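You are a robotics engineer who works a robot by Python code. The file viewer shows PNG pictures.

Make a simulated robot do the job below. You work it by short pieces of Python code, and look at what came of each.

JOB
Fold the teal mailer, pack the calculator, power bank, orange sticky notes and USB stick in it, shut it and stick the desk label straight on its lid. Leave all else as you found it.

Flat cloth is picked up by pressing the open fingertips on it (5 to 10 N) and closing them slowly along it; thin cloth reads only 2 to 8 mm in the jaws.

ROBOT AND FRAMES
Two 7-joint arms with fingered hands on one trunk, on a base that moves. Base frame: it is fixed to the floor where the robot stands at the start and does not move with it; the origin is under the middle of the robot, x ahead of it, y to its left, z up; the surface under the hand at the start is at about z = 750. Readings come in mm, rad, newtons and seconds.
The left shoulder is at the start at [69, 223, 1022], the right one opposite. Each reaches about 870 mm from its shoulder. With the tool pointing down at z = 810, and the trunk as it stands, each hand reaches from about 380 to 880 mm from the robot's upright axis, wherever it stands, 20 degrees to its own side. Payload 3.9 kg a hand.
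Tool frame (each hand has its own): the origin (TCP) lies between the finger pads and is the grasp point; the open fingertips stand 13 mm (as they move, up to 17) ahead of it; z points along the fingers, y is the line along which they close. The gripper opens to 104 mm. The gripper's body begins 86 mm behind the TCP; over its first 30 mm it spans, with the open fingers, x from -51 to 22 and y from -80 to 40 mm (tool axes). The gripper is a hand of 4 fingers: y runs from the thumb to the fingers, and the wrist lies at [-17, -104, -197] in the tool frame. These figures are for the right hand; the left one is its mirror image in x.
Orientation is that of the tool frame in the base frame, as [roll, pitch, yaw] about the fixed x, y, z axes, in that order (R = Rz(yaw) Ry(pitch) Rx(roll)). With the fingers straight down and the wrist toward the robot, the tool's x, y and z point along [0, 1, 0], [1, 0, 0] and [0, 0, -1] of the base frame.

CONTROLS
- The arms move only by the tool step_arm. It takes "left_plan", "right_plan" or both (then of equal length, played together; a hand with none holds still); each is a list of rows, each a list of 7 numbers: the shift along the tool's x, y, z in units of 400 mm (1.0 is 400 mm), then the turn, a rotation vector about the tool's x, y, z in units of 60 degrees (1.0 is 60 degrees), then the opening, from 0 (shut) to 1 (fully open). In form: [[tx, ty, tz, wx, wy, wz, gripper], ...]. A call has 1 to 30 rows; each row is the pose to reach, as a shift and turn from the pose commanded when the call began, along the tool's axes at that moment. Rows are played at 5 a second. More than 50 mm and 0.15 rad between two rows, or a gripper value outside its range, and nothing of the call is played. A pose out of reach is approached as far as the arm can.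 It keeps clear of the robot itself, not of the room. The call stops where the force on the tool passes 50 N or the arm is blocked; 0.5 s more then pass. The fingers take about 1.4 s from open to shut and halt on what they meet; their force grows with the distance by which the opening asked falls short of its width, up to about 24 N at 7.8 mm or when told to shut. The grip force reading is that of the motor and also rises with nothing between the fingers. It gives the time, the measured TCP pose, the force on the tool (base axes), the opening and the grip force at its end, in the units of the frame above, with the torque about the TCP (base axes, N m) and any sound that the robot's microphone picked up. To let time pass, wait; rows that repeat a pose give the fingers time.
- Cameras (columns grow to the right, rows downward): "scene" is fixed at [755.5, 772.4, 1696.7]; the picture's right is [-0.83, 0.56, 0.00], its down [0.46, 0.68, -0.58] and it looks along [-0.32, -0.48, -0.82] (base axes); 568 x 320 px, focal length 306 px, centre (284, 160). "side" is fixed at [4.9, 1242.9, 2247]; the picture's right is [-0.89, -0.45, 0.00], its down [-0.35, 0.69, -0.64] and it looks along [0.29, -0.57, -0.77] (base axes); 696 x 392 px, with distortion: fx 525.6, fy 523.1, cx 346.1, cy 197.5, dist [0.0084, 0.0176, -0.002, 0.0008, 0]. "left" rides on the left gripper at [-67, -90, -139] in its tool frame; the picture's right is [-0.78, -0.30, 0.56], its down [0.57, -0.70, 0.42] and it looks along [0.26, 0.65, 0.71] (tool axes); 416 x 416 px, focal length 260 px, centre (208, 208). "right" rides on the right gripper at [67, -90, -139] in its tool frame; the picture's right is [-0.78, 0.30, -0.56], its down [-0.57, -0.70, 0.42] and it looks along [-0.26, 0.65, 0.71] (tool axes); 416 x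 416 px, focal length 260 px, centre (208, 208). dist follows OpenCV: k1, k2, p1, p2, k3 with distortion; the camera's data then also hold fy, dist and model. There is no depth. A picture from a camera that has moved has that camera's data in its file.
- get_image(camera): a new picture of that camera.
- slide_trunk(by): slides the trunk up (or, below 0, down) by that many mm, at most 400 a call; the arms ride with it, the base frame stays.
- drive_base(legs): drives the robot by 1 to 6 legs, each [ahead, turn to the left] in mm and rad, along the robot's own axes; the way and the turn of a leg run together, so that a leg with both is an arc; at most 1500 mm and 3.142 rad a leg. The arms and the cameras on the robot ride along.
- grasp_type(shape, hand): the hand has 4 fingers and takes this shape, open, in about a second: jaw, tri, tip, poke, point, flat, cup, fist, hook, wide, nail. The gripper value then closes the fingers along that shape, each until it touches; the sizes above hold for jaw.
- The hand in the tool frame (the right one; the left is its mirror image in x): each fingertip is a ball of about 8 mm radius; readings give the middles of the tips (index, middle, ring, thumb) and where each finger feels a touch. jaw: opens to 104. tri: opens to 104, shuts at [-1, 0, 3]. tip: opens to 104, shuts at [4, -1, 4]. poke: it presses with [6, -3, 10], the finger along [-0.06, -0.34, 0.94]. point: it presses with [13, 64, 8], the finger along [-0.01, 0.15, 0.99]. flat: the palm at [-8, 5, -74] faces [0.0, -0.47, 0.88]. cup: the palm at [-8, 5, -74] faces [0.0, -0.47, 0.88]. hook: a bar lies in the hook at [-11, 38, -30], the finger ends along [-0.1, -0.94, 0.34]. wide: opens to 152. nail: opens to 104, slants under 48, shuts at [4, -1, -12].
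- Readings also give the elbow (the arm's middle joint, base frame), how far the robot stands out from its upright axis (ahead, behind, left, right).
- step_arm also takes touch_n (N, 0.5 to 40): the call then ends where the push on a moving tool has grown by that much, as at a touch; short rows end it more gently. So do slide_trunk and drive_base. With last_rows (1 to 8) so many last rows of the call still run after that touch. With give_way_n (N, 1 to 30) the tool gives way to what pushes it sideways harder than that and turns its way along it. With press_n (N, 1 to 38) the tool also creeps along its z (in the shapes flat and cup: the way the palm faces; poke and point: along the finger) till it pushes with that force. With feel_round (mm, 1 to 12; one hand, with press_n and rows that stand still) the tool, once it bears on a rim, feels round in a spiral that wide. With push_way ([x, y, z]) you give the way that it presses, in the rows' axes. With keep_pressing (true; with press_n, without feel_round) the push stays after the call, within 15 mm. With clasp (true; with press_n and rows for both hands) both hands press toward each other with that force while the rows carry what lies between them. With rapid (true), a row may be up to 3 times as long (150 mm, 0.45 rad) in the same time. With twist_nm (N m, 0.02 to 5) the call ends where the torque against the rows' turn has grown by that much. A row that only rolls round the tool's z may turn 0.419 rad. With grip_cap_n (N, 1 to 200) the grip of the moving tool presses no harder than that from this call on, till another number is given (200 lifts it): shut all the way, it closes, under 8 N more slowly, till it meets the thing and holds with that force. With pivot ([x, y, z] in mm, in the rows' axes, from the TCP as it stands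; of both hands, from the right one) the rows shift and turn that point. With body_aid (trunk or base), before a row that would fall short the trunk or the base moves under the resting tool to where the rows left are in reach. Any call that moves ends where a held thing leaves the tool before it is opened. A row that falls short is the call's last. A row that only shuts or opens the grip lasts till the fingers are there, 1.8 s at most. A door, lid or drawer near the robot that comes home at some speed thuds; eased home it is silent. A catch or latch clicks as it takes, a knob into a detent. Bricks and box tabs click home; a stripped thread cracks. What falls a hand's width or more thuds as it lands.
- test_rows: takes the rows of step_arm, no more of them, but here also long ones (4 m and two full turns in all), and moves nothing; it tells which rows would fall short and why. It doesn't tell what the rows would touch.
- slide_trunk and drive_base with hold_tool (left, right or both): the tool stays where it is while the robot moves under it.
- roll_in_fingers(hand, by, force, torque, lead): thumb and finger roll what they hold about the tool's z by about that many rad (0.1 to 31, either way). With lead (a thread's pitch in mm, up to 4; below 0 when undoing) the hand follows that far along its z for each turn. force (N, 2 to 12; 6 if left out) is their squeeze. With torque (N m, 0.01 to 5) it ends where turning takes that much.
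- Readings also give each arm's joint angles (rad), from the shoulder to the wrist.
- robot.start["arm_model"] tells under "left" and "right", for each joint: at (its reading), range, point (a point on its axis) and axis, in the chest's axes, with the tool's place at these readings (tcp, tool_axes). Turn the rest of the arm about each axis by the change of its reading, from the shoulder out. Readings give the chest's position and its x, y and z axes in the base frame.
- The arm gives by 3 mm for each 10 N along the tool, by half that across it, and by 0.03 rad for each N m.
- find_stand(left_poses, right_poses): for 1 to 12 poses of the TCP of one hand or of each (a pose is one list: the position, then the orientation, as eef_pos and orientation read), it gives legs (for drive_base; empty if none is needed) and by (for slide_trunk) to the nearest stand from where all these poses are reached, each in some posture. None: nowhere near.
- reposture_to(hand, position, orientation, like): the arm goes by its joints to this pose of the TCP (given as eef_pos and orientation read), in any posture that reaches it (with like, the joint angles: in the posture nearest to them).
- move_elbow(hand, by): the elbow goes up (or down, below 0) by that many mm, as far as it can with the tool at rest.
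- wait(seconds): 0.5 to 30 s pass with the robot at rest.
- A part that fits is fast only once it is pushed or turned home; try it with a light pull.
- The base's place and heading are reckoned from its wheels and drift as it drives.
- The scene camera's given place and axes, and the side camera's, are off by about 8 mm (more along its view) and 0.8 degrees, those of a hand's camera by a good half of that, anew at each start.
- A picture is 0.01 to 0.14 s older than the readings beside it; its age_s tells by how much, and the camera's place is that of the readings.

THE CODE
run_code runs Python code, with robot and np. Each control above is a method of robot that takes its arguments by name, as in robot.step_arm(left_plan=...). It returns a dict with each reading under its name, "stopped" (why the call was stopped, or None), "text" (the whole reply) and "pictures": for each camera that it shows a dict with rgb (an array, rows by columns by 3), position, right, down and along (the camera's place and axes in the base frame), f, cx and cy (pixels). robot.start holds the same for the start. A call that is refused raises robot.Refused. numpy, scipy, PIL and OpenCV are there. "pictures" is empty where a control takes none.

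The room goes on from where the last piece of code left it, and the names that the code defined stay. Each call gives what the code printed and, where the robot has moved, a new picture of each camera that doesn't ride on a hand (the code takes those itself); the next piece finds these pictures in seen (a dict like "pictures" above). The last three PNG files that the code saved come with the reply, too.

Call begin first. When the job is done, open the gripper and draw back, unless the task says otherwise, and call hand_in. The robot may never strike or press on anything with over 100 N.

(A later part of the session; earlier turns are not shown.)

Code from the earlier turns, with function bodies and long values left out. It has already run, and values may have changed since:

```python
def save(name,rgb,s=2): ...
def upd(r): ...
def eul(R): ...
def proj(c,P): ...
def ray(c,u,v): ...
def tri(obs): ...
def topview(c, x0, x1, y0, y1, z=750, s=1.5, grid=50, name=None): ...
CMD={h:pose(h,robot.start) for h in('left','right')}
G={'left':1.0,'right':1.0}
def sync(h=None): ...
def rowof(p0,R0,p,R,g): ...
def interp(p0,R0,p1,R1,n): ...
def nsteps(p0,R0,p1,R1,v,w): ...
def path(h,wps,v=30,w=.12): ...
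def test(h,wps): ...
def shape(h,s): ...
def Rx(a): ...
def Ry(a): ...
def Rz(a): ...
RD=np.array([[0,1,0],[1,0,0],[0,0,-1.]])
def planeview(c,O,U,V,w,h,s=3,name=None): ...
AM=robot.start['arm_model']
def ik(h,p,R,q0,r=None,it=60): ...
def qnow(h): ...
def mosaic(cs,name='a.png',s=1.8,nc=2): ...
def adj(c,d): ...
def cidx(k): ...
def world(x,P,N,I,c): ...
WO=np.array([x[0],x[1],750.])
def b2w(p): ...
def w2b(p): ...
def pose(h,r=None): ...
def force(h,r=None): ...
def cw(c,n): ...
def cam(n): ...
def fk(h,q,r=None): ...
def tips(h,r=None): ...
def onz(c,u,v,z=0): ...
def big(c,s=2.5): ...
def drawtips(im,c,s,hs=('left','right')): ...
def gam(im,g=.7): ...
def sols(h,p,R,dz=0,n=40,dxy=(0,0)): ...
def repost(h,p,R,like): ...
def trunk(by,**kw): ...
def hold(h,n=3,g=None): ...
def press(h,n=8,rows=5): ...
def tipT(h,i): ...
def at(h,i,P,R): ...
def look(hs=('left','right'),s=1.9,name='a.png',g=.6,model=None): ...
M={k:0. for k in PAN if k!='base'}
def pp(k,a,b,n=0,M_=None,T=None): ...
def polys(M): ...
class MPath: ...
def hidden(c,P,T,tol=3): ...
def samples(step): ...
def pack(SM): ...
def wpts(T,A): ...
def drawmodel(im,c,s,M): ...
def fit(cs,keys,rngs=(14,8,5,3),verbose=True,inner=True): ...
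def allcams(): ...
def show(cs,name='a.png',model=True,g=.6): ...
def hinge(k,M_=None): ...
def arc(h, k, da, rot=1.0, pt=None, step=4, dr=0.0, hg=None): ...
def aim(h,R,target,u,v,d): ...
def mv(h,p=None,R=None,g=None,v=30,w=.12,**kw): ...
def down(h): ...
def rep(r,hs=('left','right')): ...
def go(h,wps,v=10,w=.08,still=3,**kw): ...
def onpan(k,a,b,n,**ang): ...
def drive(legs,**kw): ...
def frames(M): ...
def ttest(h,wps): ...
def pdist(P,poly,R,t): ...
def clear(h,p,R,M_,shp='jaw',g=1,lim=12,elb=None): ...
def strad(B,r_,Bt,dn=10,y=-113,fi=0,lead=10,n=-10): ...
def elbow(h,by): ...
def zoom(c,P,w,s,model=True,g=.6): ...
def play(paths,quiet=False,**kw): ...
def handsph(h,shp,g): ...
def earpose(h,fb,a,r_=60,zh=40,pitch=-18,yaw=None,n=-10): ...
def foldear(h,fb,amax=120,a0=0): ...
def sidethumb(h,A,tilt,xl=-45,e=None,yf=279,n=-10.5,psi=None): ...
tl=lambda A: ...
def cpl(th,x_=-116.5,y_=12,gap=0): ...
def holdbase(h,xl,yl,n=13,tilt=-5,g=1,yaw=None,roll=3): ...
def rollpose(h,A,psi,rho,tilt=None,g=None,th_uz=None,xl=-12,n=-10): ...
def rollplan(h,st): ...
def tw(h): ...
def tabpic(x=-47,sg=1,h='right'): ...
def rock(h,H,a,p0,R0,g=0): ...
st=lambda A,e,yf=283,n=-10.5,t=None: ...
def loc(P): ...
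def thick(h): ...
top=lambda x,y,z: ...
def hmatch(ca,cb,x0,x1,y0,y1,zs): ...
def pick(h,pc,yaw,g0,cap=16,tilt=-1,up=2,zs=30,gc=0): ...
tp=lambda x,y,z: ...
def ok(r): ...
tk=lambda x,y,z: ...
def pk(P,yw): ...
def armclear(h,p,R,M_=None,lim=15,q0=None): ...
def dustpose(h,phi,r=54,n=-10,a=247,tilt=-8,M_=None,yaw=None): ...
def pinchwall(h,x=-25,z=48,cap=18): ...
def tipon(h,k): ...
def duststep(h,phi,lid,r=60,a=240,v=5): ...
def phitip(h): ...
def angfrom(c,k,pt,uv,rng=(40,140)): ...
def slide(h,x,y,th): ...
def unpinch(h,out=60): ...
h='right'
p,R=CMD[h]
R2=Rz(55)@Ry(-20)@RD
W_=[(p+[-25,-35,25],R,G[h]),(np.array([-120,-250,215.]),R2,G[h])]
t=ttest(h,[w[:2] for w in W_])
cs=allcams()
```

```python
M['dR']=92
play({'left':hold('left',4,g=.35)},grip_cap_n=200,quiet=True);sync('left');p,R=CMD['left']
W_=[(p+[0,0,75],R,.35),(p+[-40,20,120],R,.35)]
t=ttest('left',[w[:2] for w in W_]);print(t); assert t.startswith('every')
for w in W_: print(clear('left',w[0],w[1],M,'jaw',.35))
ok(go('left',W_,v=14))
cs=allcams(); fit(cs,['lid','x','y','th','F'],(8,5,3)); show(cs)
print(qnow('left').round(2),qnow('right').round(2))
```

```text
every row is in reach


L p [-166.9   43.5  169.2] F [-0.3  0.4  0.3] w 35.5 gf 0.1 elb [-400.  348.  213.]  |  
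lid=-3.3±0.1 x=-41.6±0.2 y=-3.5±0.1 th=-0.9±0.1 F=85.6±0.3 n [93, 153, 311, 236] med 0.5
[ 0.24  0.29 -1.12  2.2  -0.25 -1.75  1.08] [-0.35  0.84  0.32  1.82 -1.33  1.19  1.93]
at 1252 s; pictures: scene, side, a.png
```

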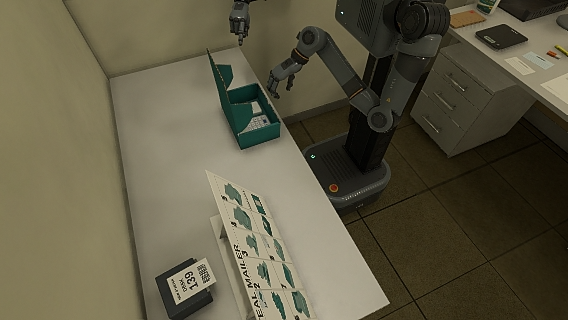

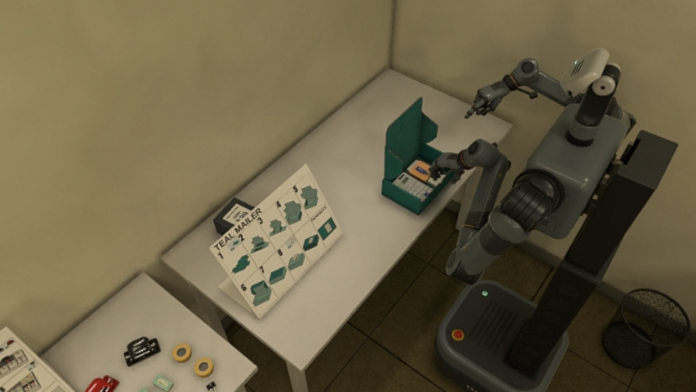

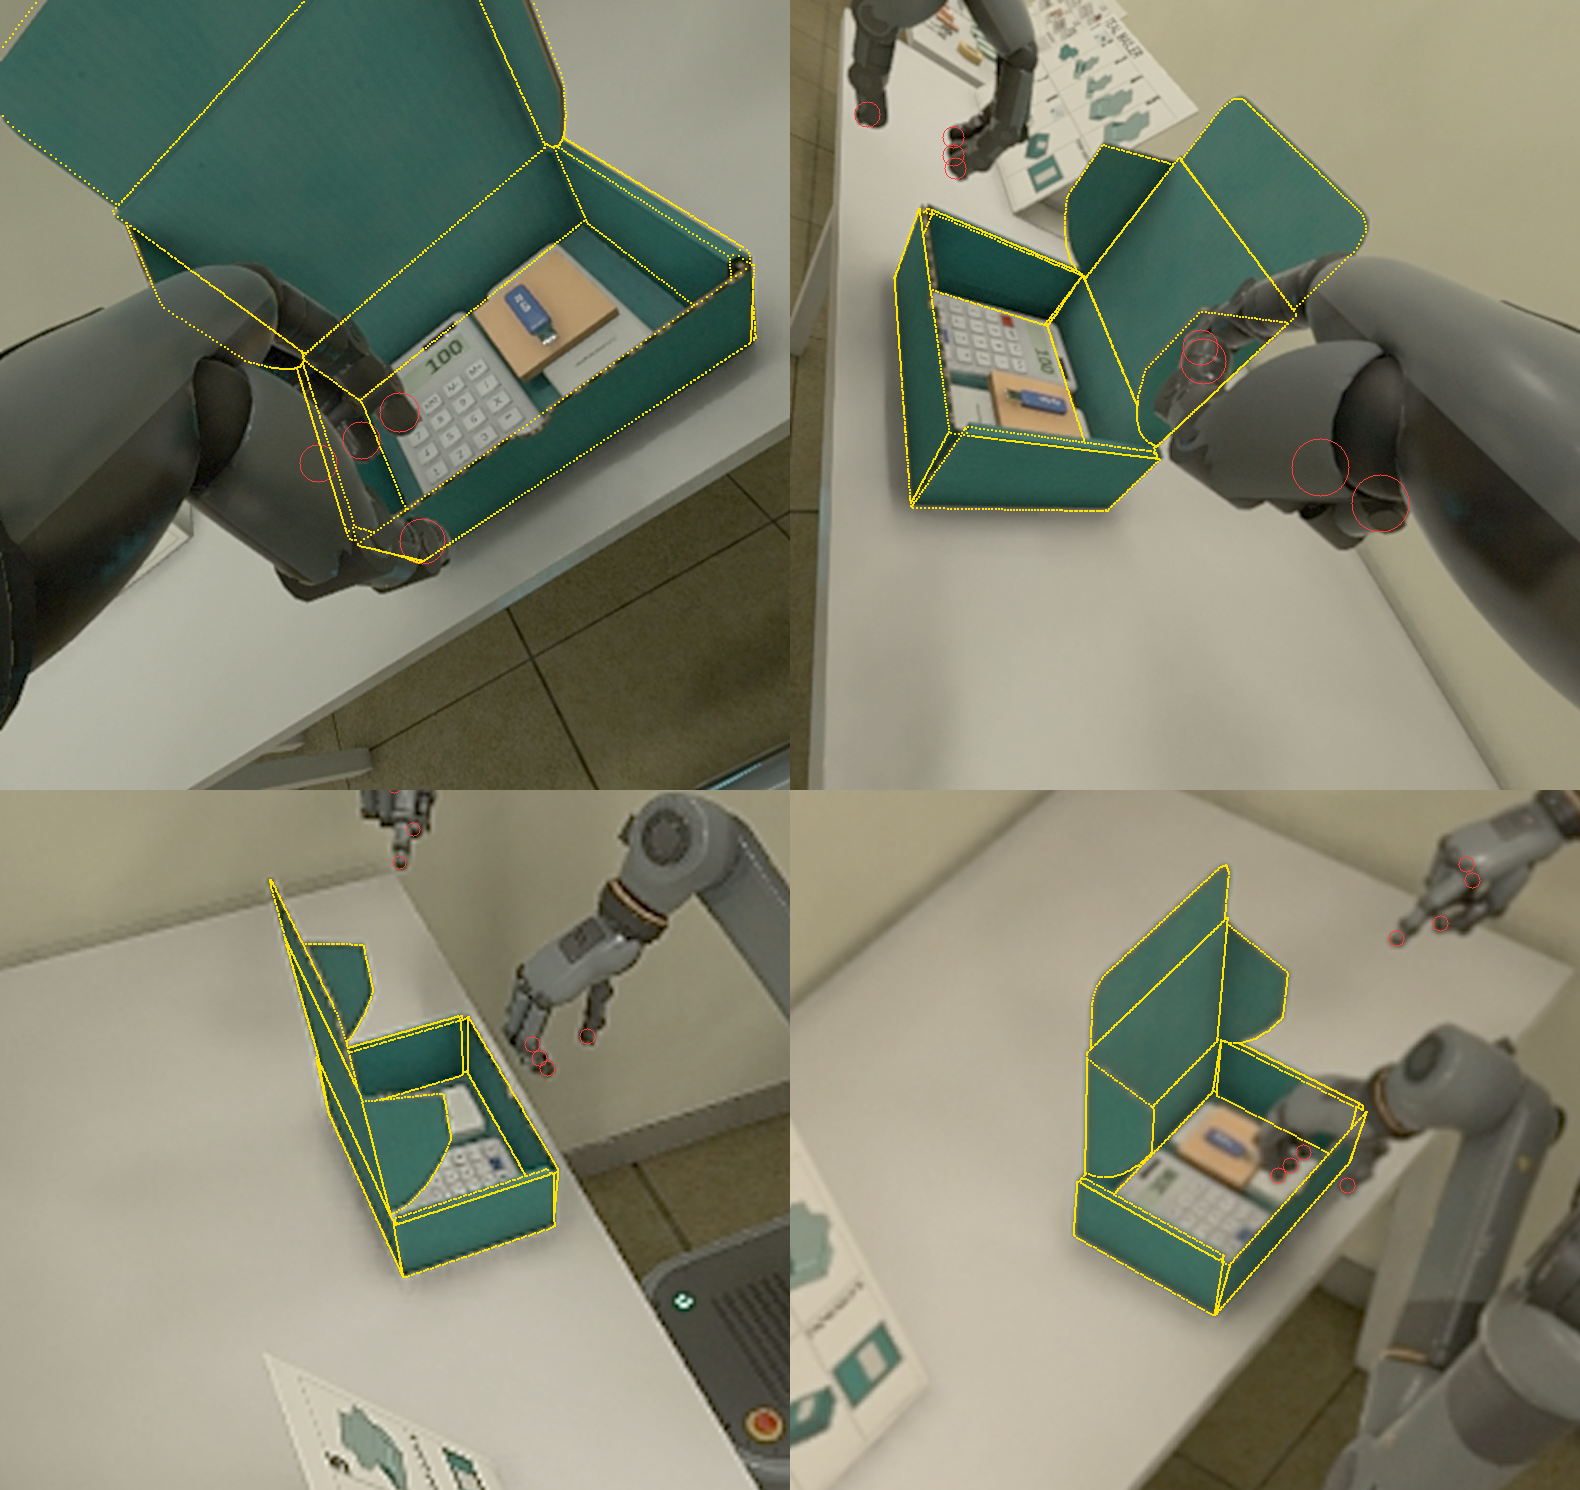

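```python
def suppose(a=288,b=-10,lid=0,yaw=-22,tilt=-62,roll=0,n=10):
    Mk={**M,'lid':lid}; R=Rz(M['th']+yaw)@Ry(tilt)@RD@Rz(roll)
    return pp('lid',a,b,n,M_=Mk)-R@np.array([-13,65,-1.]),R
def tuckpose(tau,lid=0,r=60,b=-45,yaw=70,tilt=-12,lean=None,n=-10):
    Mk={**M,'lid':lid,'tuck':tau}
    ln=np.interp(tau,[0,45,90],[14,5,0]) if lean is None else lean
    R=Rz(M['th'])@Ry(ln)@Rz(yaw)@Ry(tilt)@RD
    return pp('tuck',323+r,b,n,M_=Mk)-R@np.array([13,65,-1.]),R,Mk
for tilt in (-50,-62,-70):
  for roll in (0,30,-30):
    p,R=suppose(tilt=tilt,roll=roll)
    q,e=ik('left',p,R,qnow('left'));pts=fk('left',q)[2]
    print(tilt,roll,p.round(),q.round(2),round(e,3),'elb',pts[3].round(),'|',clear('left',p,R,{**M,'lid':0,'tuck':102},'point',lim=14),'|',armclear('left',p,R))
for tau in (0,30,60,90,102):
    p,R,Mk=tuckpose(tau)
    q,e=ik('right',p,R,qnow('right'));pts=fk('right',q)[2]
    print(tau,p.round(),q.round(2),round(e,3),'elb',pts[3].round(),'|',clear('right',p,R,Mk,'point',lim=14),'|',armclear('right',p,R,Mk))
print(AM['left']['range'])
```

```text
-50 0 [ -6.  13. 157.] [ 0.26  0.45 -1.    1.63 -1.28 -0.58  1.81] 0.0 elb [-394.  394.  230.] | lid:itip=-0 tuck:rmcp=-13 tuck:mmcp=-9 tuck:ipp=-8 | 
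-50 30 [ 15.  38. 169.] [ 0.22  0.49 -0.8   1.66 -0.98 -0.09  1.09] 0.0 elb [-401.  408.  234.] | lid:itip=-0 lid:rpip=7 lid:idip=14 tuck:ipp=-10 tuck:imcp=-8 tuck:palm2=-5 dL:tbase=10 dL:palm3=10 | 
-50 -30 [-18. -19. 159.] [ 0.26  0.23 -1.1   1.55 -1.17 -1.01  2.02] 0.0 elb [-394.  330.  213.] | lid:itip=-0 tuck:ipp=-11 tuck:ipip=-3 tuck:mmcp=3 | 
-62 0 [  5.   9. 149.] [ 0.35  0.45 -1.06  1.44 -1.71 -0.72  2.31] 0.0 elb [-369.  391.  238.] | lid:itip=-0 tuck:rmcp=3 tuck:ipp=4 tuck:mmcp=4 | 
-62 30 [ 23.  34. 163.] [ 0.51  0.68 -1.05  1.52 -1.97 -0.43  2.35] 0.0 elb [-332.  446.  289.] | lid:itip=-0 lid:rpip=9 tuck:palm2=-16 tuck:mmcp=-11 tuck:rmcp=-9 dL:palm2=5 dL:palm3=8 dL:tbase=8 | 
-62 -30 [ -7. -23. 151.] [ 0.28  0.2  -1.09  1.36 -1.5  -1.    2.4 ] 0.0 elb [-389.  323.  214.] | lid:itip=-0 tuck:ipp=0 tuck:ipip=4 tuck:imcp=10 | 
-70 0 [ 13.   6. 146.] [ 0.42  0.41 -1.12  1.28 -1.86 -0.88  2.51] 0.0 elb [-349.  378.  243.] | F:wrist=12 lid:itip=-0 tuck:ipip=11 tuck:ipp=12 | F:arm=-0 eFL:arm=9 oL:arm=11 sL:arm=8 iL:arm=8
-70 30 [ 29.  32. 160.] [ 0.57  0.65 -1.15  1.4  -2.06 -0.64  2.43] 0.0 elb [-317.  434.  292.] | F:cam=1 lid:itip=-0 lid:rpip=10 tuck:rmcp=-9 tuck:palm2=-2 tuck:mmcp=-0 dL:palm2=1 dL:palm3=6 dL:tbase=7 | 
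-70 -30 [  0. -26. 148.] [ 0.33  0.17 -1.1   1.2  -1.67 -1.08  2.63] 0.001 elb [-376.  311.  218.] | lid:itip=-0 tuck:ipp=9 tuck:ipip=10 | F:arm=12
0 [  32. -114.  291.] [ 0.71  0.9  -0.39  1.26 -1.38  1.45  2.28] 0.0 elb [-280. -343.  376.] | tuck:ttip=-1 tuck:itip=-0 tuck:t1=1 | 
30 [   2. -113.  286.] [ 0.54  0.96 -0.3   1.49 -1.39  1.36  2.28] 0.0 elb [-318. -366.  363.] | tuck:itip=-0 tuck:t1=0 tuck:ttip=2 | 
60 [ -23. -113.  267.] [ 0.39  0.98 -0.23  1.63 -1.42  1.27  2.24] 0.0 elb [-353. -378.  348.] | tuck:itip=-0 tuck:t1=5 tuck:ttip=10 | 
90 [ -34. -113.  237.] [ 0.27  0.95 -0.2   1.7  -1.47  1.2   2.18] 0.001 elb [-379. -378.  330.] | tuck:itip=-0 tuck:t1=12 | 
102 [ -35. -113.  224.] [ 0.25  0.93 -0.2   1.69 -1.48  1.19  2.15] 0.001 elb [-382. -375.  325.] | tuck:itip=-0 | 
[[-1.15192, 2.96706], [-0.40143, 2.56563], [-2.56563, 2.56563], [0.03491, 2.51327], [-2.86234, 2.86234], [-2.00713, 2.00713], [-3.00197, 3.00197]]
at 1252 s; pictures: none, as the robot has not moved
```

```python
for a in (270,278):
  for tilt in (-60,-64):
    p,R=suppose(a=a,b=-25,tilt=tilt,roll=-8)
    q,e=ik('left',p,R,qnow('left'));pts=fk('left',q)[2]
    print(a,tilt,p.round(),q.round(2),round(e,3),'elb',pts[3].round(),'|',clear('left',p,R,{**M,'lid':0,'tuck':102},'point',lim=20),'|',armclear('left',p,R,lim=25))
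for yaw,ln,tl in ((90,14,-12),(90,22,-12),(100,14,-12),(100,8,-25),(85,25,0)):
  for tau in (0,30):
    p,R,Mk=tuckpose(tau,yaw=yaw,lean=ln*(1-tau/90),tilt=tl,b=-55,lid=-3 if tau==0 else 0)
    q,e=ik('right',p,R,qnow('right'));pts=fk('right',q)[2]
    print(yaw,ln,tl,tau,p.round(),q.round(2),round(e,3),'elb',pts[3].round(),'|',clear('right',p,R,Mk,'point',lim=14),'|',armclear('right',p,R,Mk))
```

```text
270 -60 [ -1. -14. 132.] [ 0.35  0.35 -1.11  1.36 -1.61 -0.82  2.31] 0.0 elb [-369.  362.  229.] | lid:itip=-0 lid:idip=16 tuck:ipp=19 | F:arm=18
270 -64 [  3. -15. 129.] [ 0.38  0.33 -1.13  1.28 -1.7  -0.88  2.43] 0.0 elb [-361.  356.  231.] | F:flange=15 lid:itip=-0 lid:idip=16 | F:arm=4
278 -60 [ -1. -14. 140.] [ 0.35  0.35 -1.1   1.39 -1.6  -0.81  2.28] 0.0 elb [-370.  364.  229.] | lid:itip=-0 lid:idip=16 tuck:ipp=11 tuck:mmcp=14 tuck:ipip=14 | 
278 -64 [  3. -15. 137.] [ 0.38  0.34 -1.13  1.31 -1.69 -0.87  2.4 ] 0.0 elb [-362.  358.  231.] | lid:itip=-0 lid:idip=16 tuck:ipp=15 tuck:ipip=17 tuck:mmcp=20 | F:arm=11
90 14 -12 0 [  65. -124.  285.] [ 0.99  0.73 -0.51  0.71 -1.32  1.73  1.79] 0.001 elb [-220. -284.  406.] | tuck:ttip=-3 tuck:itip=-0 tuck:t1=1 | 
90 14 -12 30 [  23. -123.  283.] [ 0.77  0.84 -0.42  1.1  -1.29  1.64  1.88] 0.0 elb [-264. -327.  377.] | tuck:itip=-0 tuck:t1=5 tuck:ttip=5 | 
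90 22 -12 0 [  62. -124.  284.] [ 1.08  0.66 -0.57  0.5  -1.3   1.83  1.8 ] 0.0 elb [-203. -260.  421.] | tuck:ttip=-1 tuck:itip=-0 tuck:t1=2 | 
90 22 -12 30 [  22. -123.  282.] [ 0.82  0.82 -0.46  1.01 -1.27  1.69  1.92] 0.0 elb [-254. -319.  382.] | tuck:itip=-0 tuck:t1=5 tuck:ttip=7 | 
100 14 -12 0 [  75. -120.  282.] [ 1.19  0.59 -0.6   0.29 -1.34  1.89  1.49] 0.0 elb [-187. -231.  441.] | tuck:itip=-0 tuck:ttip=3 tuck:idip=5 | 
100 14 -12 30 [  34. -120.  281.] [ 0.9   0.76 -0.49  0.88 -1.28  1.77  1.69] 0.0 elb [-236. -300.  391.] | tuck:itip=-0 tuck:ttip=10 tuck:t1=10 | 
100 8 -25 0 [  75. -116.  271.] [ 1.05  0.61 -0.49  0.39 -1.21  1.83  1.43] 0.0 elb [-203. -250.  408.] | tuck:itip=-0 tuck:ttip=-0 tuck:idip=3 | 
100 8 -25 30 [  33. -115.  269.] [ 0.79  0.72 -0.4   0.86 -1.17  1.74  1.58] 0.0 elb [-251. -300.  364.] | tuck:itip=-0 tuck:t1=2 tuck:ttip=4 | 
85 25 0 0 [  62. -126.  298.] [ 1.19  0.66 -0.66  0.48 -1.43  1.88  1.91] 0.001 elb [-191. -247.  447.] | tuck:itip=-0 tuck:ttip=6 tuck:idip=7 | 
85 25 0 30 [  20. -125.  296.] [ 0.92  0.85 -0.54  1.05 -1.39  1.74  2.08] 0.0 elb [-241. -318.  407.] | tuck:itip=-0 tuck:t1=12 tuck:idip=13 |
at 1252 s; pictures: none, as the robot has not moved
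```

```python
def tuckpose(tau,lid=0,r=61,b=-50,yaw=55,tilt=-3,n=-10):
    Mk={**M,'lid':lid,'tuck':tau}
    R=Rz(M['th'])@Rz(yaw)@Ry(tilt)@RD
    return pp('tuck',323+r,b,n,M_=Mk)-R@np.array([13,65,-1.]),R,Mk
pl,Rl=suppose(a=278,b=-28,tilt=-62,roll=-8)
def handdist(pl,Rl,pr,Rr,sl='point',sr='point',gl=0,gr=0):
    n1,C1,r1=handsph('left',sl,gl);n2,C2,r2=handsph('right',sr,gr)
    D=np.linalg.norm((C1@Rl.T+pl)[:,None]-(C2@Rr.T+pr)[None],axis=2)-r1[:,None]-r2[None]
    i,j=np.unravel_index(D.argmin(),D.shape);return n1[i],n2[j],round(D.min())
for tau in (0,15,30,60,90,102):
    p,R,Mk=tuckpose(tau,lid=-3 if tau==0 else 0,n=-16 if tau==0 else -10)
    q,e=ik('right',p,R,qnow('right'));pts=fk('right',q)[2]
    print(tau,p.round(),q.round(2),round(e,3),'elb',pts[3].round(),'|',clear('right',p,R,Mk,'point',lim=14),'|',armclear('right',p,R,Mk),handdist(pl,Rl,p,R))
p,R=CMD['left']
WL=[(p+[0,0,10],Rz(-20)@Ry(-30)@RD,0),(pl+[-95,20,25],Rl,0),(pl+[-15,0,0],Rl,0)]
for w in WL: print(w[0].round(),clear('left',w[0],w[1],M,'point',lim=25),armclear('left',w[0],w[1],lim=25))
print(ttest('left',[w[:2] for w in WL]))
```

```text
0 [  35. -115.  298.] [ 0.63  1.01 -0.35  1.56 -1.63  1.25  2.58] 0.0 elb [-307. -371.  386.] | tuck:idip=3 tuck:ttip=4 tuck:itip=6 |  ('itip', 'itip', 96)
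15 [   2. -115.  299.] [ 0.53  1.07 -0.3   1.7  -1.62  1.24  2.64] 0.001 elb [-331. -386.  385.] | tuck:itip=-0 tuck:idip=3 tuck:ttip=8 |  ('idip', 'itip', 89)
30 [ -14. -115.  296.] [ 0.47  1.09 -0.27  1.76 -1.62  1.23  2.66] 0.001 elb [-344. -392.  384.] | tuck:itip=-0 tuck:idip=7 tuck:ttip=10 |  ('idip', 'itip', 84)
60 [ -40. -114.  277.] [ 0.36  1.11 -0.22  1.86 -1.63  1.19  2.67] 0.0 elb [-368. -399.  375.] | tuck:itip=-0 tuck:idip=14 |  ('ipip', 'itip', 66)
90 [ -53. -114.  247.] [ 0.27  1.09 -0.21  1.89 -1.67  1.15  2.65] 0.0 elb [-385. -399.  362.] | tuck:itip=-0 |  ('ipip', 'itip', 42)
102 [ -53. -114.  234.] [ 0.24  1.07 -0.22  1.88 -1.69  1.13  2.63] 0.0 elb [-389. -397.  356.] | tuck:itip=-0 |  ('ipip', 'itip', 33)
[-165.   44.  179.]  
[-94.   3. 163.]  
[-14. -17. 138.] lid:itip=21 F:arm=25
every row is in reach
at 1252 s; pictures: scene, side
```

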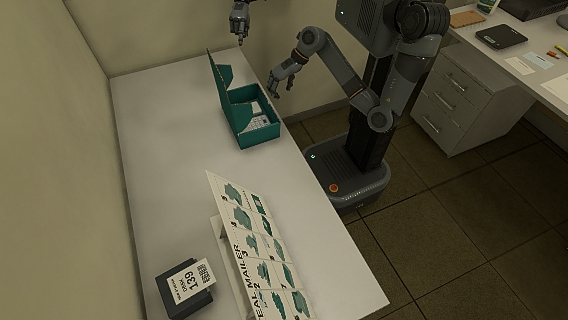

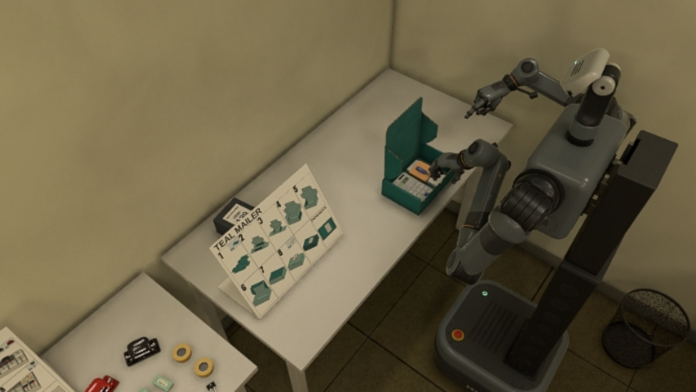

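```python
shape('left','point'); sync('left')
WL=[(w[0],w[1],G['left']) for w in WL]
ok(go('left',WL,v=13))
p0,R0,_=tuckpose(0,lid=-3.3,n=-17)
p,R=CMD['right']
WR=[(np.array([-90,-220,330.]),R0,G['right']),(p0+[-20,-20,55],R0,G['right']),(p0+[0,0,45],R0,G['right'])]
for w in WR: print(w[0].round(),clear('right',w[0],w[1],M,'point',lim=25),armclear('right',w[0],w[1],lim=25))
t=ttest('right',[w[:2] for w in WR]);print(t); assert t.startswith('every')
ok(go('right',WR,v=16))
cs=allcams(); fit(cs,['lid','x','y','th','tuck'],(8,5,3)); show(cs)
print(tipon('left','lid'),tipon('right','tuck'))
```

```text
L p [-12.3 -15.8 137.8] F [ 0.5 -0.2 -0.1] w 0.0 gf 0.0 elb [-352.  371.  241.]  |  
Traceback (most recent call last):
  File "code139", line 2, in armclear
    q,e=ik(h,p,R,qnow(h) if q0 is None else q0); _,_,pts,_=fk(h,q)
        ~~^^^^^^^^^^^^^^^^^^^^^^^^^^^^^^^^^^^^^
  File "code10", line 18, in ik
    pp,RR,pts,axs=fk(h,q,r)
                  ~~^^^^^^^
  File "code12", line 18, in fk
    p,R,pts,axs=_fk(h,q,r);return b2w(p),WR.T@R,b2w(pts),axs@WR
                                  ~~~^^^
  File "code12", line 4, in b2w
    def b2w(p):return (np.array(p,float)-WO)@WR
                      ~~~~~~~~~~~~~~~~~~~~~~^~~
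ValueError: setting an array element with a sequence. The requested array has an inhomogeneous shape after 2 dimensions. The detected shape was (3, 3) + inhomogeneous part.
at 1259 s; pictures: scene, side
```

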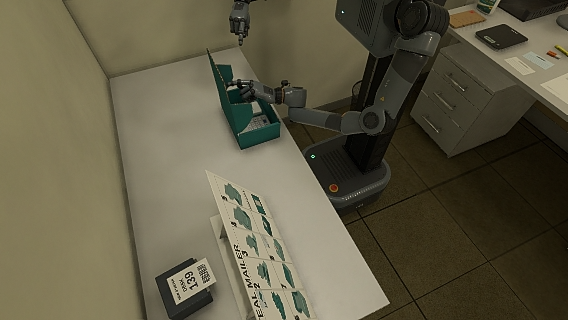

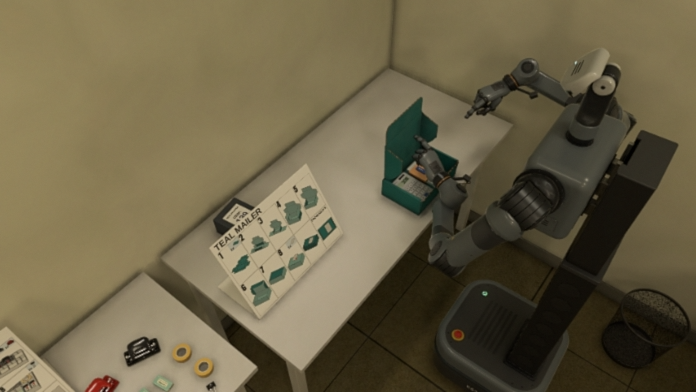

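```python
W2=WR; WR=Rz(-9.88)
print(pose('left')[0],pose('right')[0],CMD['right'][0],WO)
import types
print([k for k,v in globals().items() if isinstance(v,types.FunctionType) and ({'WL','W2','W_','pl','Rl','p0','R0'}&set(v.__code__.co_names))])
for w in W2: print(w[0].round(),clear('right',w[0],w[1],M,'point',lim=25),armclear('right',w[0],w[1],lim=25))
t=ttest('right',[w[:2] for w in W2]);print(t)
```

```text
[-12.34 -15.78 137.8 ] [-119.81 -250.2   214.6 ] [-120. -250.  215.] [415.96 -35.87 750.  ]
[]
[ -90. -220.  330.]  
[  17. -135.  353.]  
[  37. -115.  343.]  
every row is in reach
at 1259 s; pictures: scene, side
```

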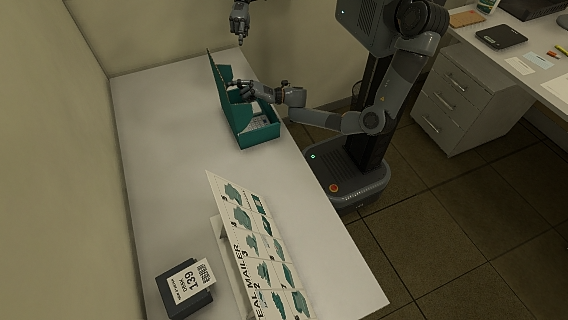

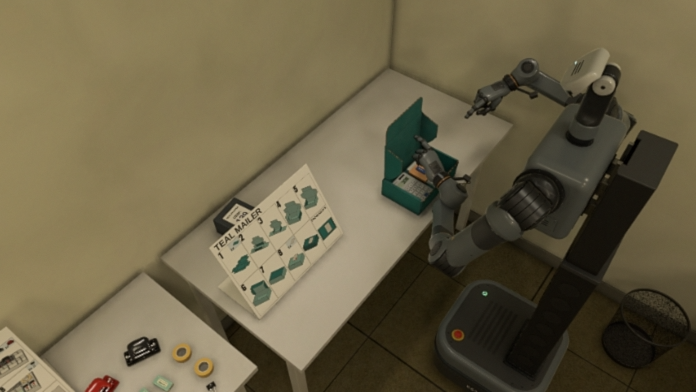

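```python
ok(go('right',W2,v=16))
ok(go('left',[(pl,Rl,G['left'])],v=6))
cs=allcams(); fit(cs,['lid','x','y','th','tuck'],(8,5,3)); show(cs)
print(tipon('left','lid'),tipon('right','tuck'))
```

```text
R p [  37.4 -113.9  340.7] F [ 0.4  0.2 -0. ] w 0.1 gf 0.1 elb [-294. -369.  408.]  |  
L p [  1.9 -16.7 137.7] F [0.1 0.6 0.3] w 0.0 gf 0.0 elb [-343.  364.  239.]  |  
lid=-3.3±0.2 x=-41.8±0.2 y=-3.5±0.1 th=-0.7±0.1 tuck=0.2±0.5 n [66, 110, 242, 235] med 0.31
[273.7 -27.5  15.3] [425.8 -51.4 -13.9]
at 1265 s; pictures: scene, side, a.png
```

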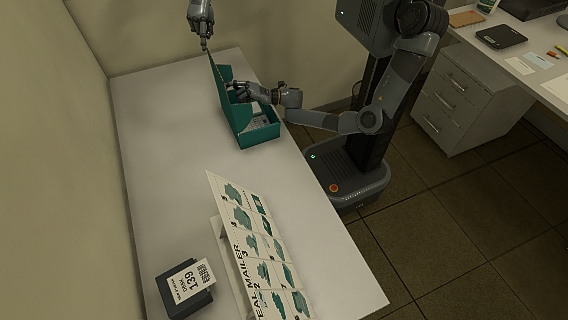

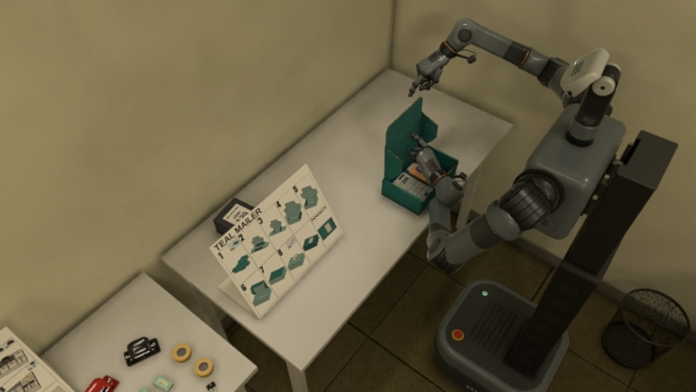

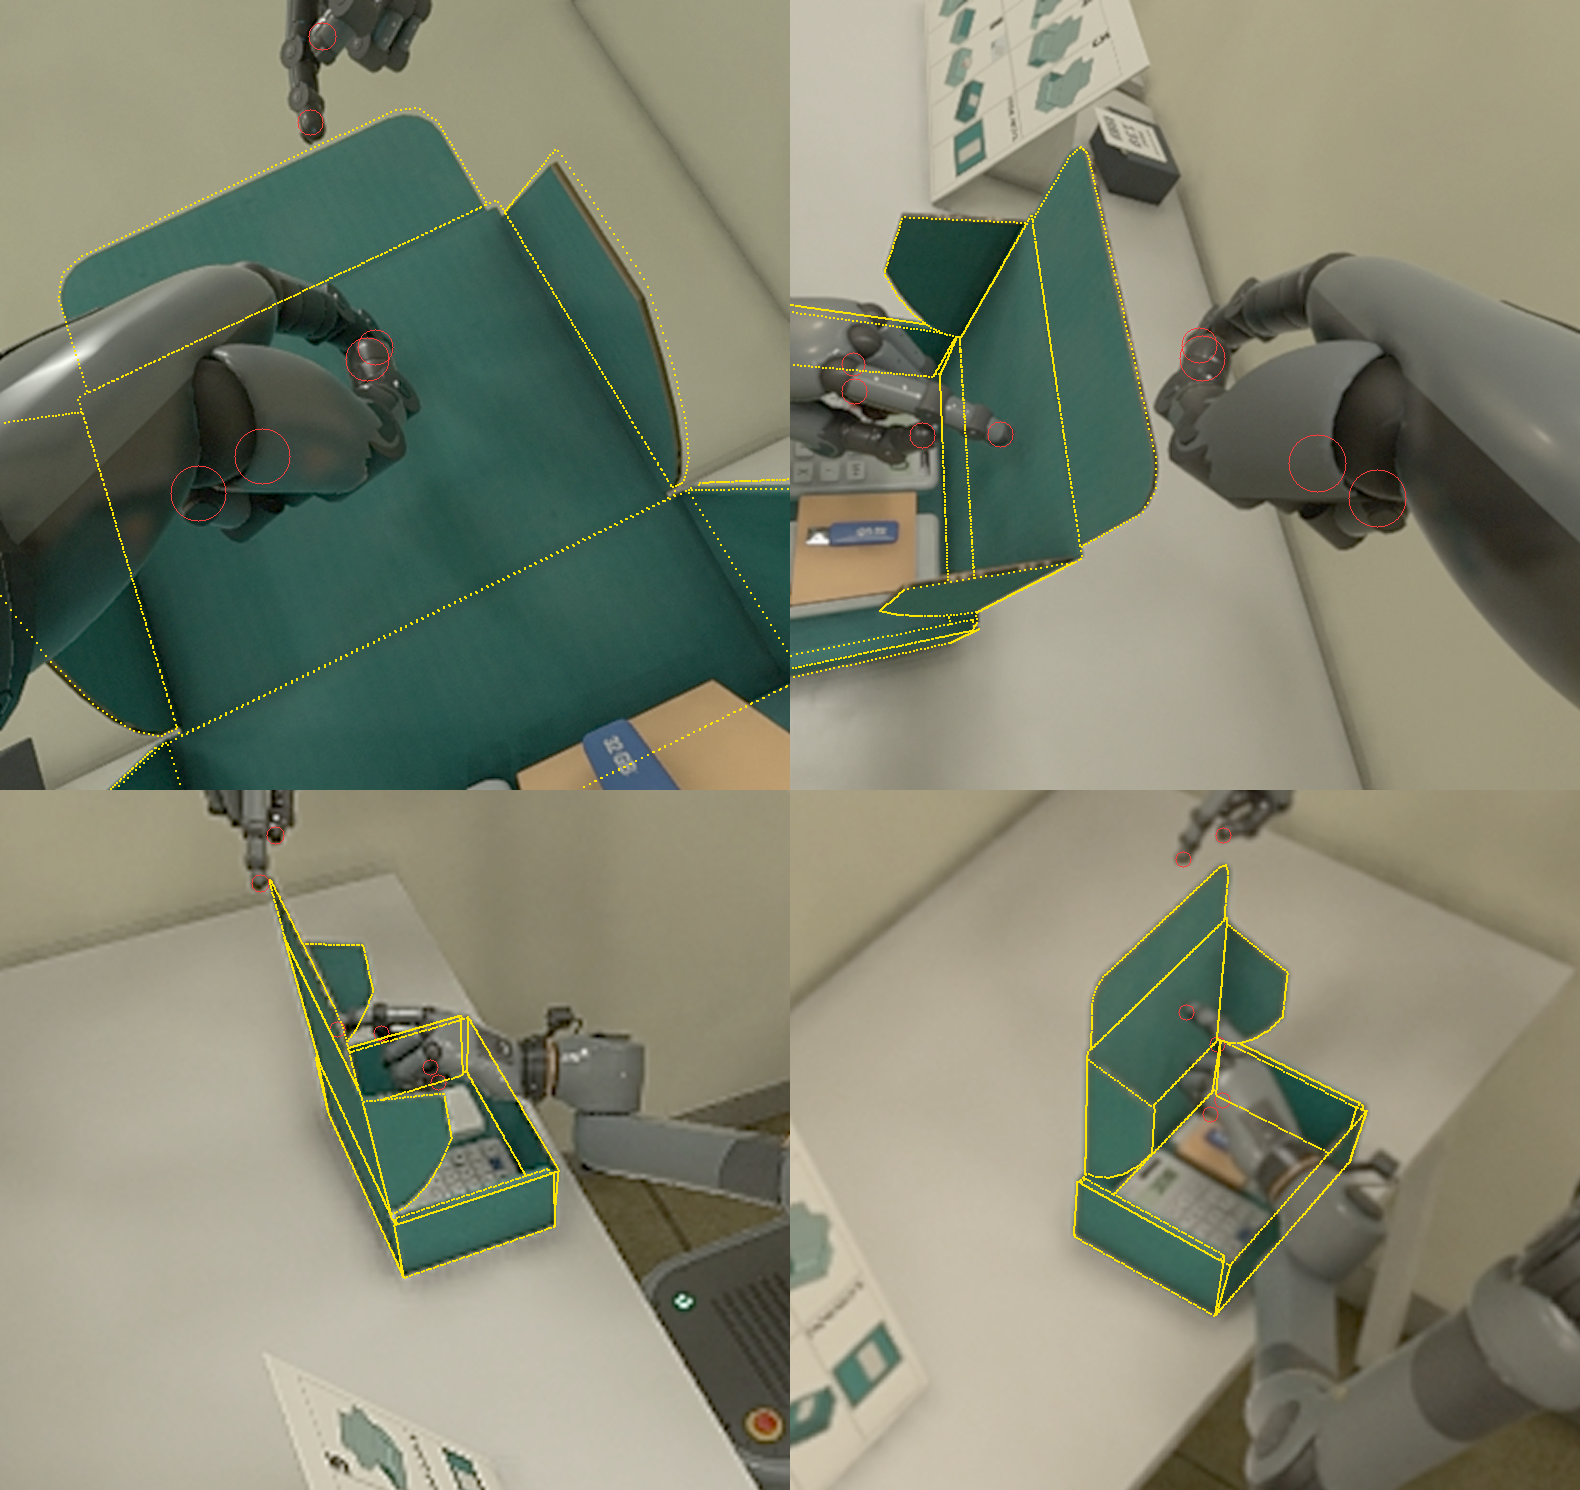

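```python
ok(go('left',[(pl+[0,0,28],Rl,G['left'])],v=8))
p0,R0,_=tuckpose(0,lid=-3.3,n=-20)
ok(go('right',[(p0+[0,0,25],R0,G['right']),(p0,R0,G['right'])],v=7))
print(tipon('right','tuck'))
for tau in (0,12,25,40):
    p,R,Mk=tuckpose(tau,lid=0)
    ok(go('right',[(p,R,G['right'])],v=5,still=2)); M.update(lid=0,tuck=tau)
    print(tau,force('right').round(1),force('left').round(1),tw('left'))
cs=allcams(); fit(cs,['lid','x','y','th','tuck'],(12,8,5,3)); show(cs)
print(tipon('left','lid'),tipon('right','tuck'))
```

```text
L p [  2.2 -18.2 165.7] F [-0.1 -0.1 -0.3] w 0.0 gf 0.0 elb [-348.  369.  246.]  |  
R p [  41.6 -114.1  297.4] F [0.  0.1 0.7] w 0.1 gf 0.0 elb [-300. -369.  388.] T{'t': [14, 32, -18]} |  
[382.7 -51.  -19.9]
R p [  19.8 -114.8  298.2] F [0.4 0.2 0.3] w 95.9 gf 0.0 elb [-318. -379.  387.] T{'i': [19, 55, -16]} |  
0 [ 0.5 -0.1  0.3] [-0.3  0.4 -0.7] [[79.3, -28.1, 226.5], None, None, None]
R p [   6.4 -114.3  298.6] F [ 2.3 -0.3 -0.4] w 0.0 gf 0.1 elb [-327. -386.  390.] T{'i': [19, 56, -14]} |  
12 [ 2.1 -0.5  0.4] [-2.8 -0.2 -0.4] [[78.3, -27.4, 225.6], None, None, None]
R p [  -7.3 -113.2  297. ] F [ 3.7 -0.3 -0. ] w 0.0 gf 0.0 elb [-339. -389.  389.] T{'i': [17, 61, 1]} |  
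25 [ 4.5  0.5 -1. ] [-6.1  0.3 -0.8] [[77.6, -28.1, 225.5], None, None, None]
R p [ -19.9 -113.   289.9] F [5.2 0.8 0.8] w 0.0 gf 0.1 elb [-350. -395.  387.] T{'i': [17, 62, 2]} |  
40 [5.6 0.4 1. ] [-6.1 -1.4 -1.6] [[76.1, -28.6, 225.1], None, None, None]
lid=7.6±0.1 x=-22.4±0.2 y=-1.1±0.1 th=-5.8±0.1 tuck=23.7±0.4 n [32, 105, 283, 202] med 0.31
[305.7 -29.1  10.3] [380.  -49.9 -10.2]
at 1274 s; pictures: scene, side, a.png
```

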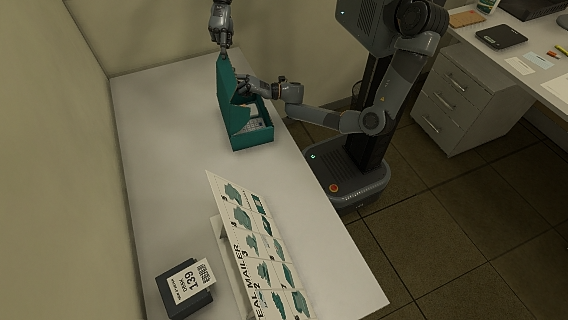

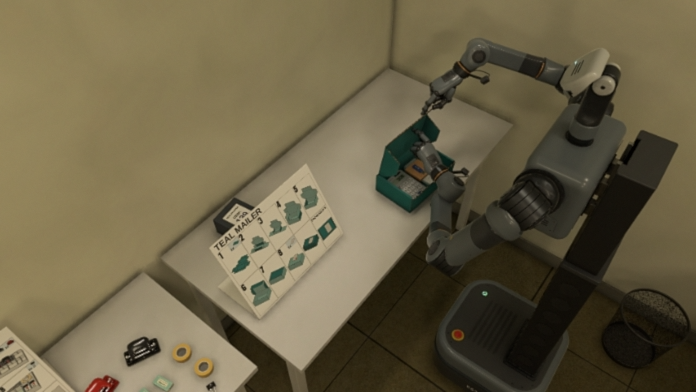

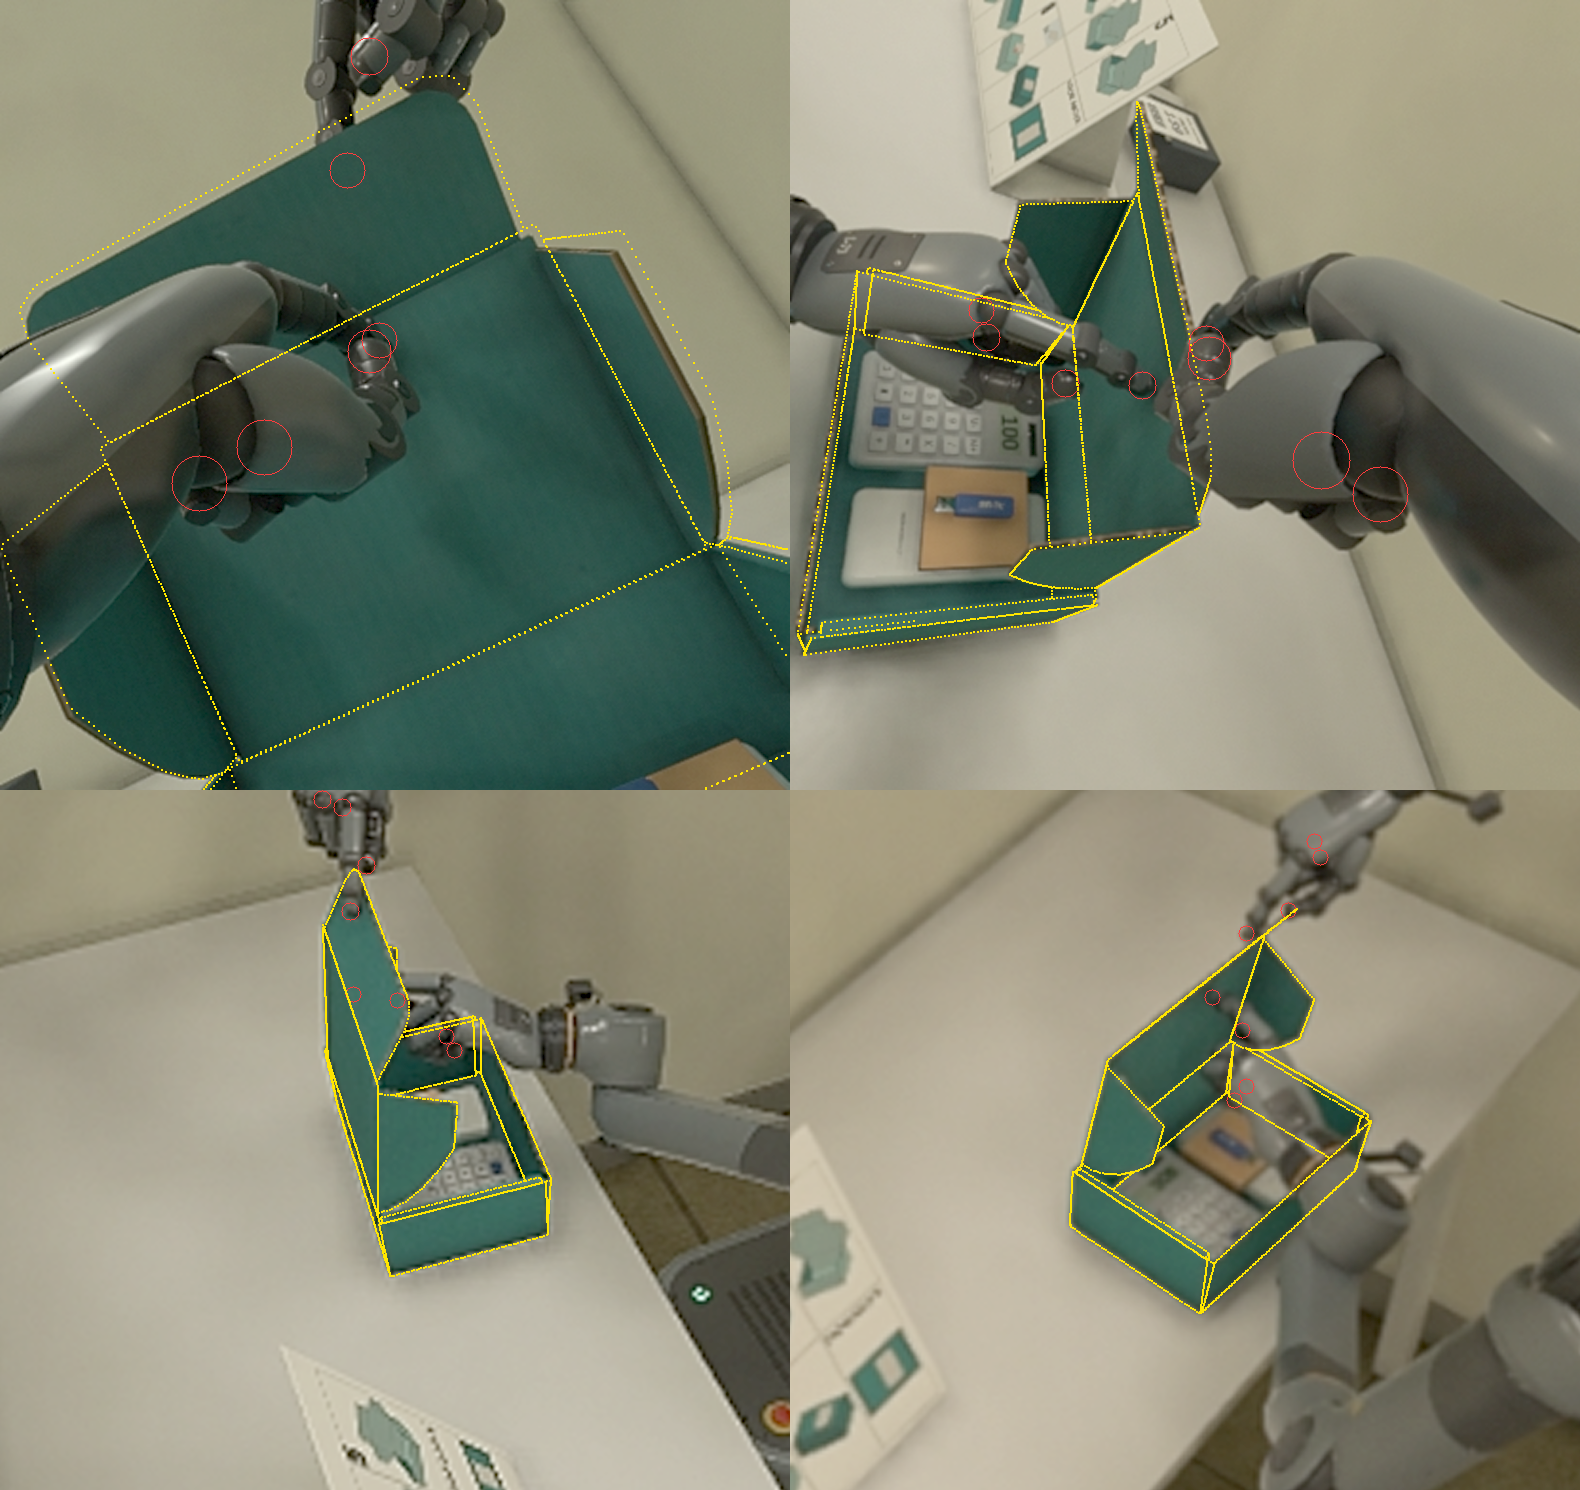

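```python
def tautip(h='right'):
    ph=np.arange(-10,150,.5);e=np.array([abs((lambda R,t:(R.T@(tips(h)[0]-t))[2])(*frames({**M,'tuck':p_})['tuck'])+10.2) for p_ in ph])+(np.abs(ph-M['tuck'])>40)*99
    return ph[np.argmin(e)]
for tau in (40,55):
    p,R,Mk=tuckpose(tau,lid=M['lid'],r=57,b=-48,yaw=55-M['th']-1)
    print(clear('right',p,R,Mk,'point',lim=8),handdist(*pose('left'),p,R))
    ok(go('right',[(p,R,G['right'])],v=5,still=2)); M.update(tuck=tau); M['tuck']=tautip()
    print(tau,M['tuck'],force('right').round(1),force('left').round(1),tw('left'))
cs=allcams(); fit(cs,['lid','x','y','th','tuck'],(12,8,5,3)); show(cs)
print(tipon('left','lid'),tipon('right','tuck'))
```

```text
tuck:itip=-0 ('idip', 'itip', 44)
R p [ -30.7 -111.4  281.9] F [ 4.4 -0.2  3. ] w 96.3 gf 0.1 elb [-355. -399.  382.] T{'i': [16, 60, 4]} |  
40 39.5 [ 3.6 -0.4  2.7] [-5.7  0.  -2.3] [[60.3, -25.2, 224.8], None, None, None]
tuck:itip=-0 ('ipip', 'itip', 36)
R p [ -42.  -110.3  271.1] F [ 3.9 -0.7  3. ] w 0.2 gf 0.1 elb [-372. -405.  380.] T{'i': [15, 61, 5]} |  
55 54.5 [ 3.8 -2.2  2.2] [-6.4 -0.4 -3.5] [[59.0, -25.0, 225.6], None, None, None]
lid=8.2±0.1 x=-20.4±0.2 y=-0.7±0.1 th=-5.9±0.1 tuck=50.8±0.4 n [40, 115, 283, 223] med 0.31
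[306.8 -27.7  10. ] [379.6 -49.9  -7.3]
at 1277 s; pictures: scene, side, a.png
```

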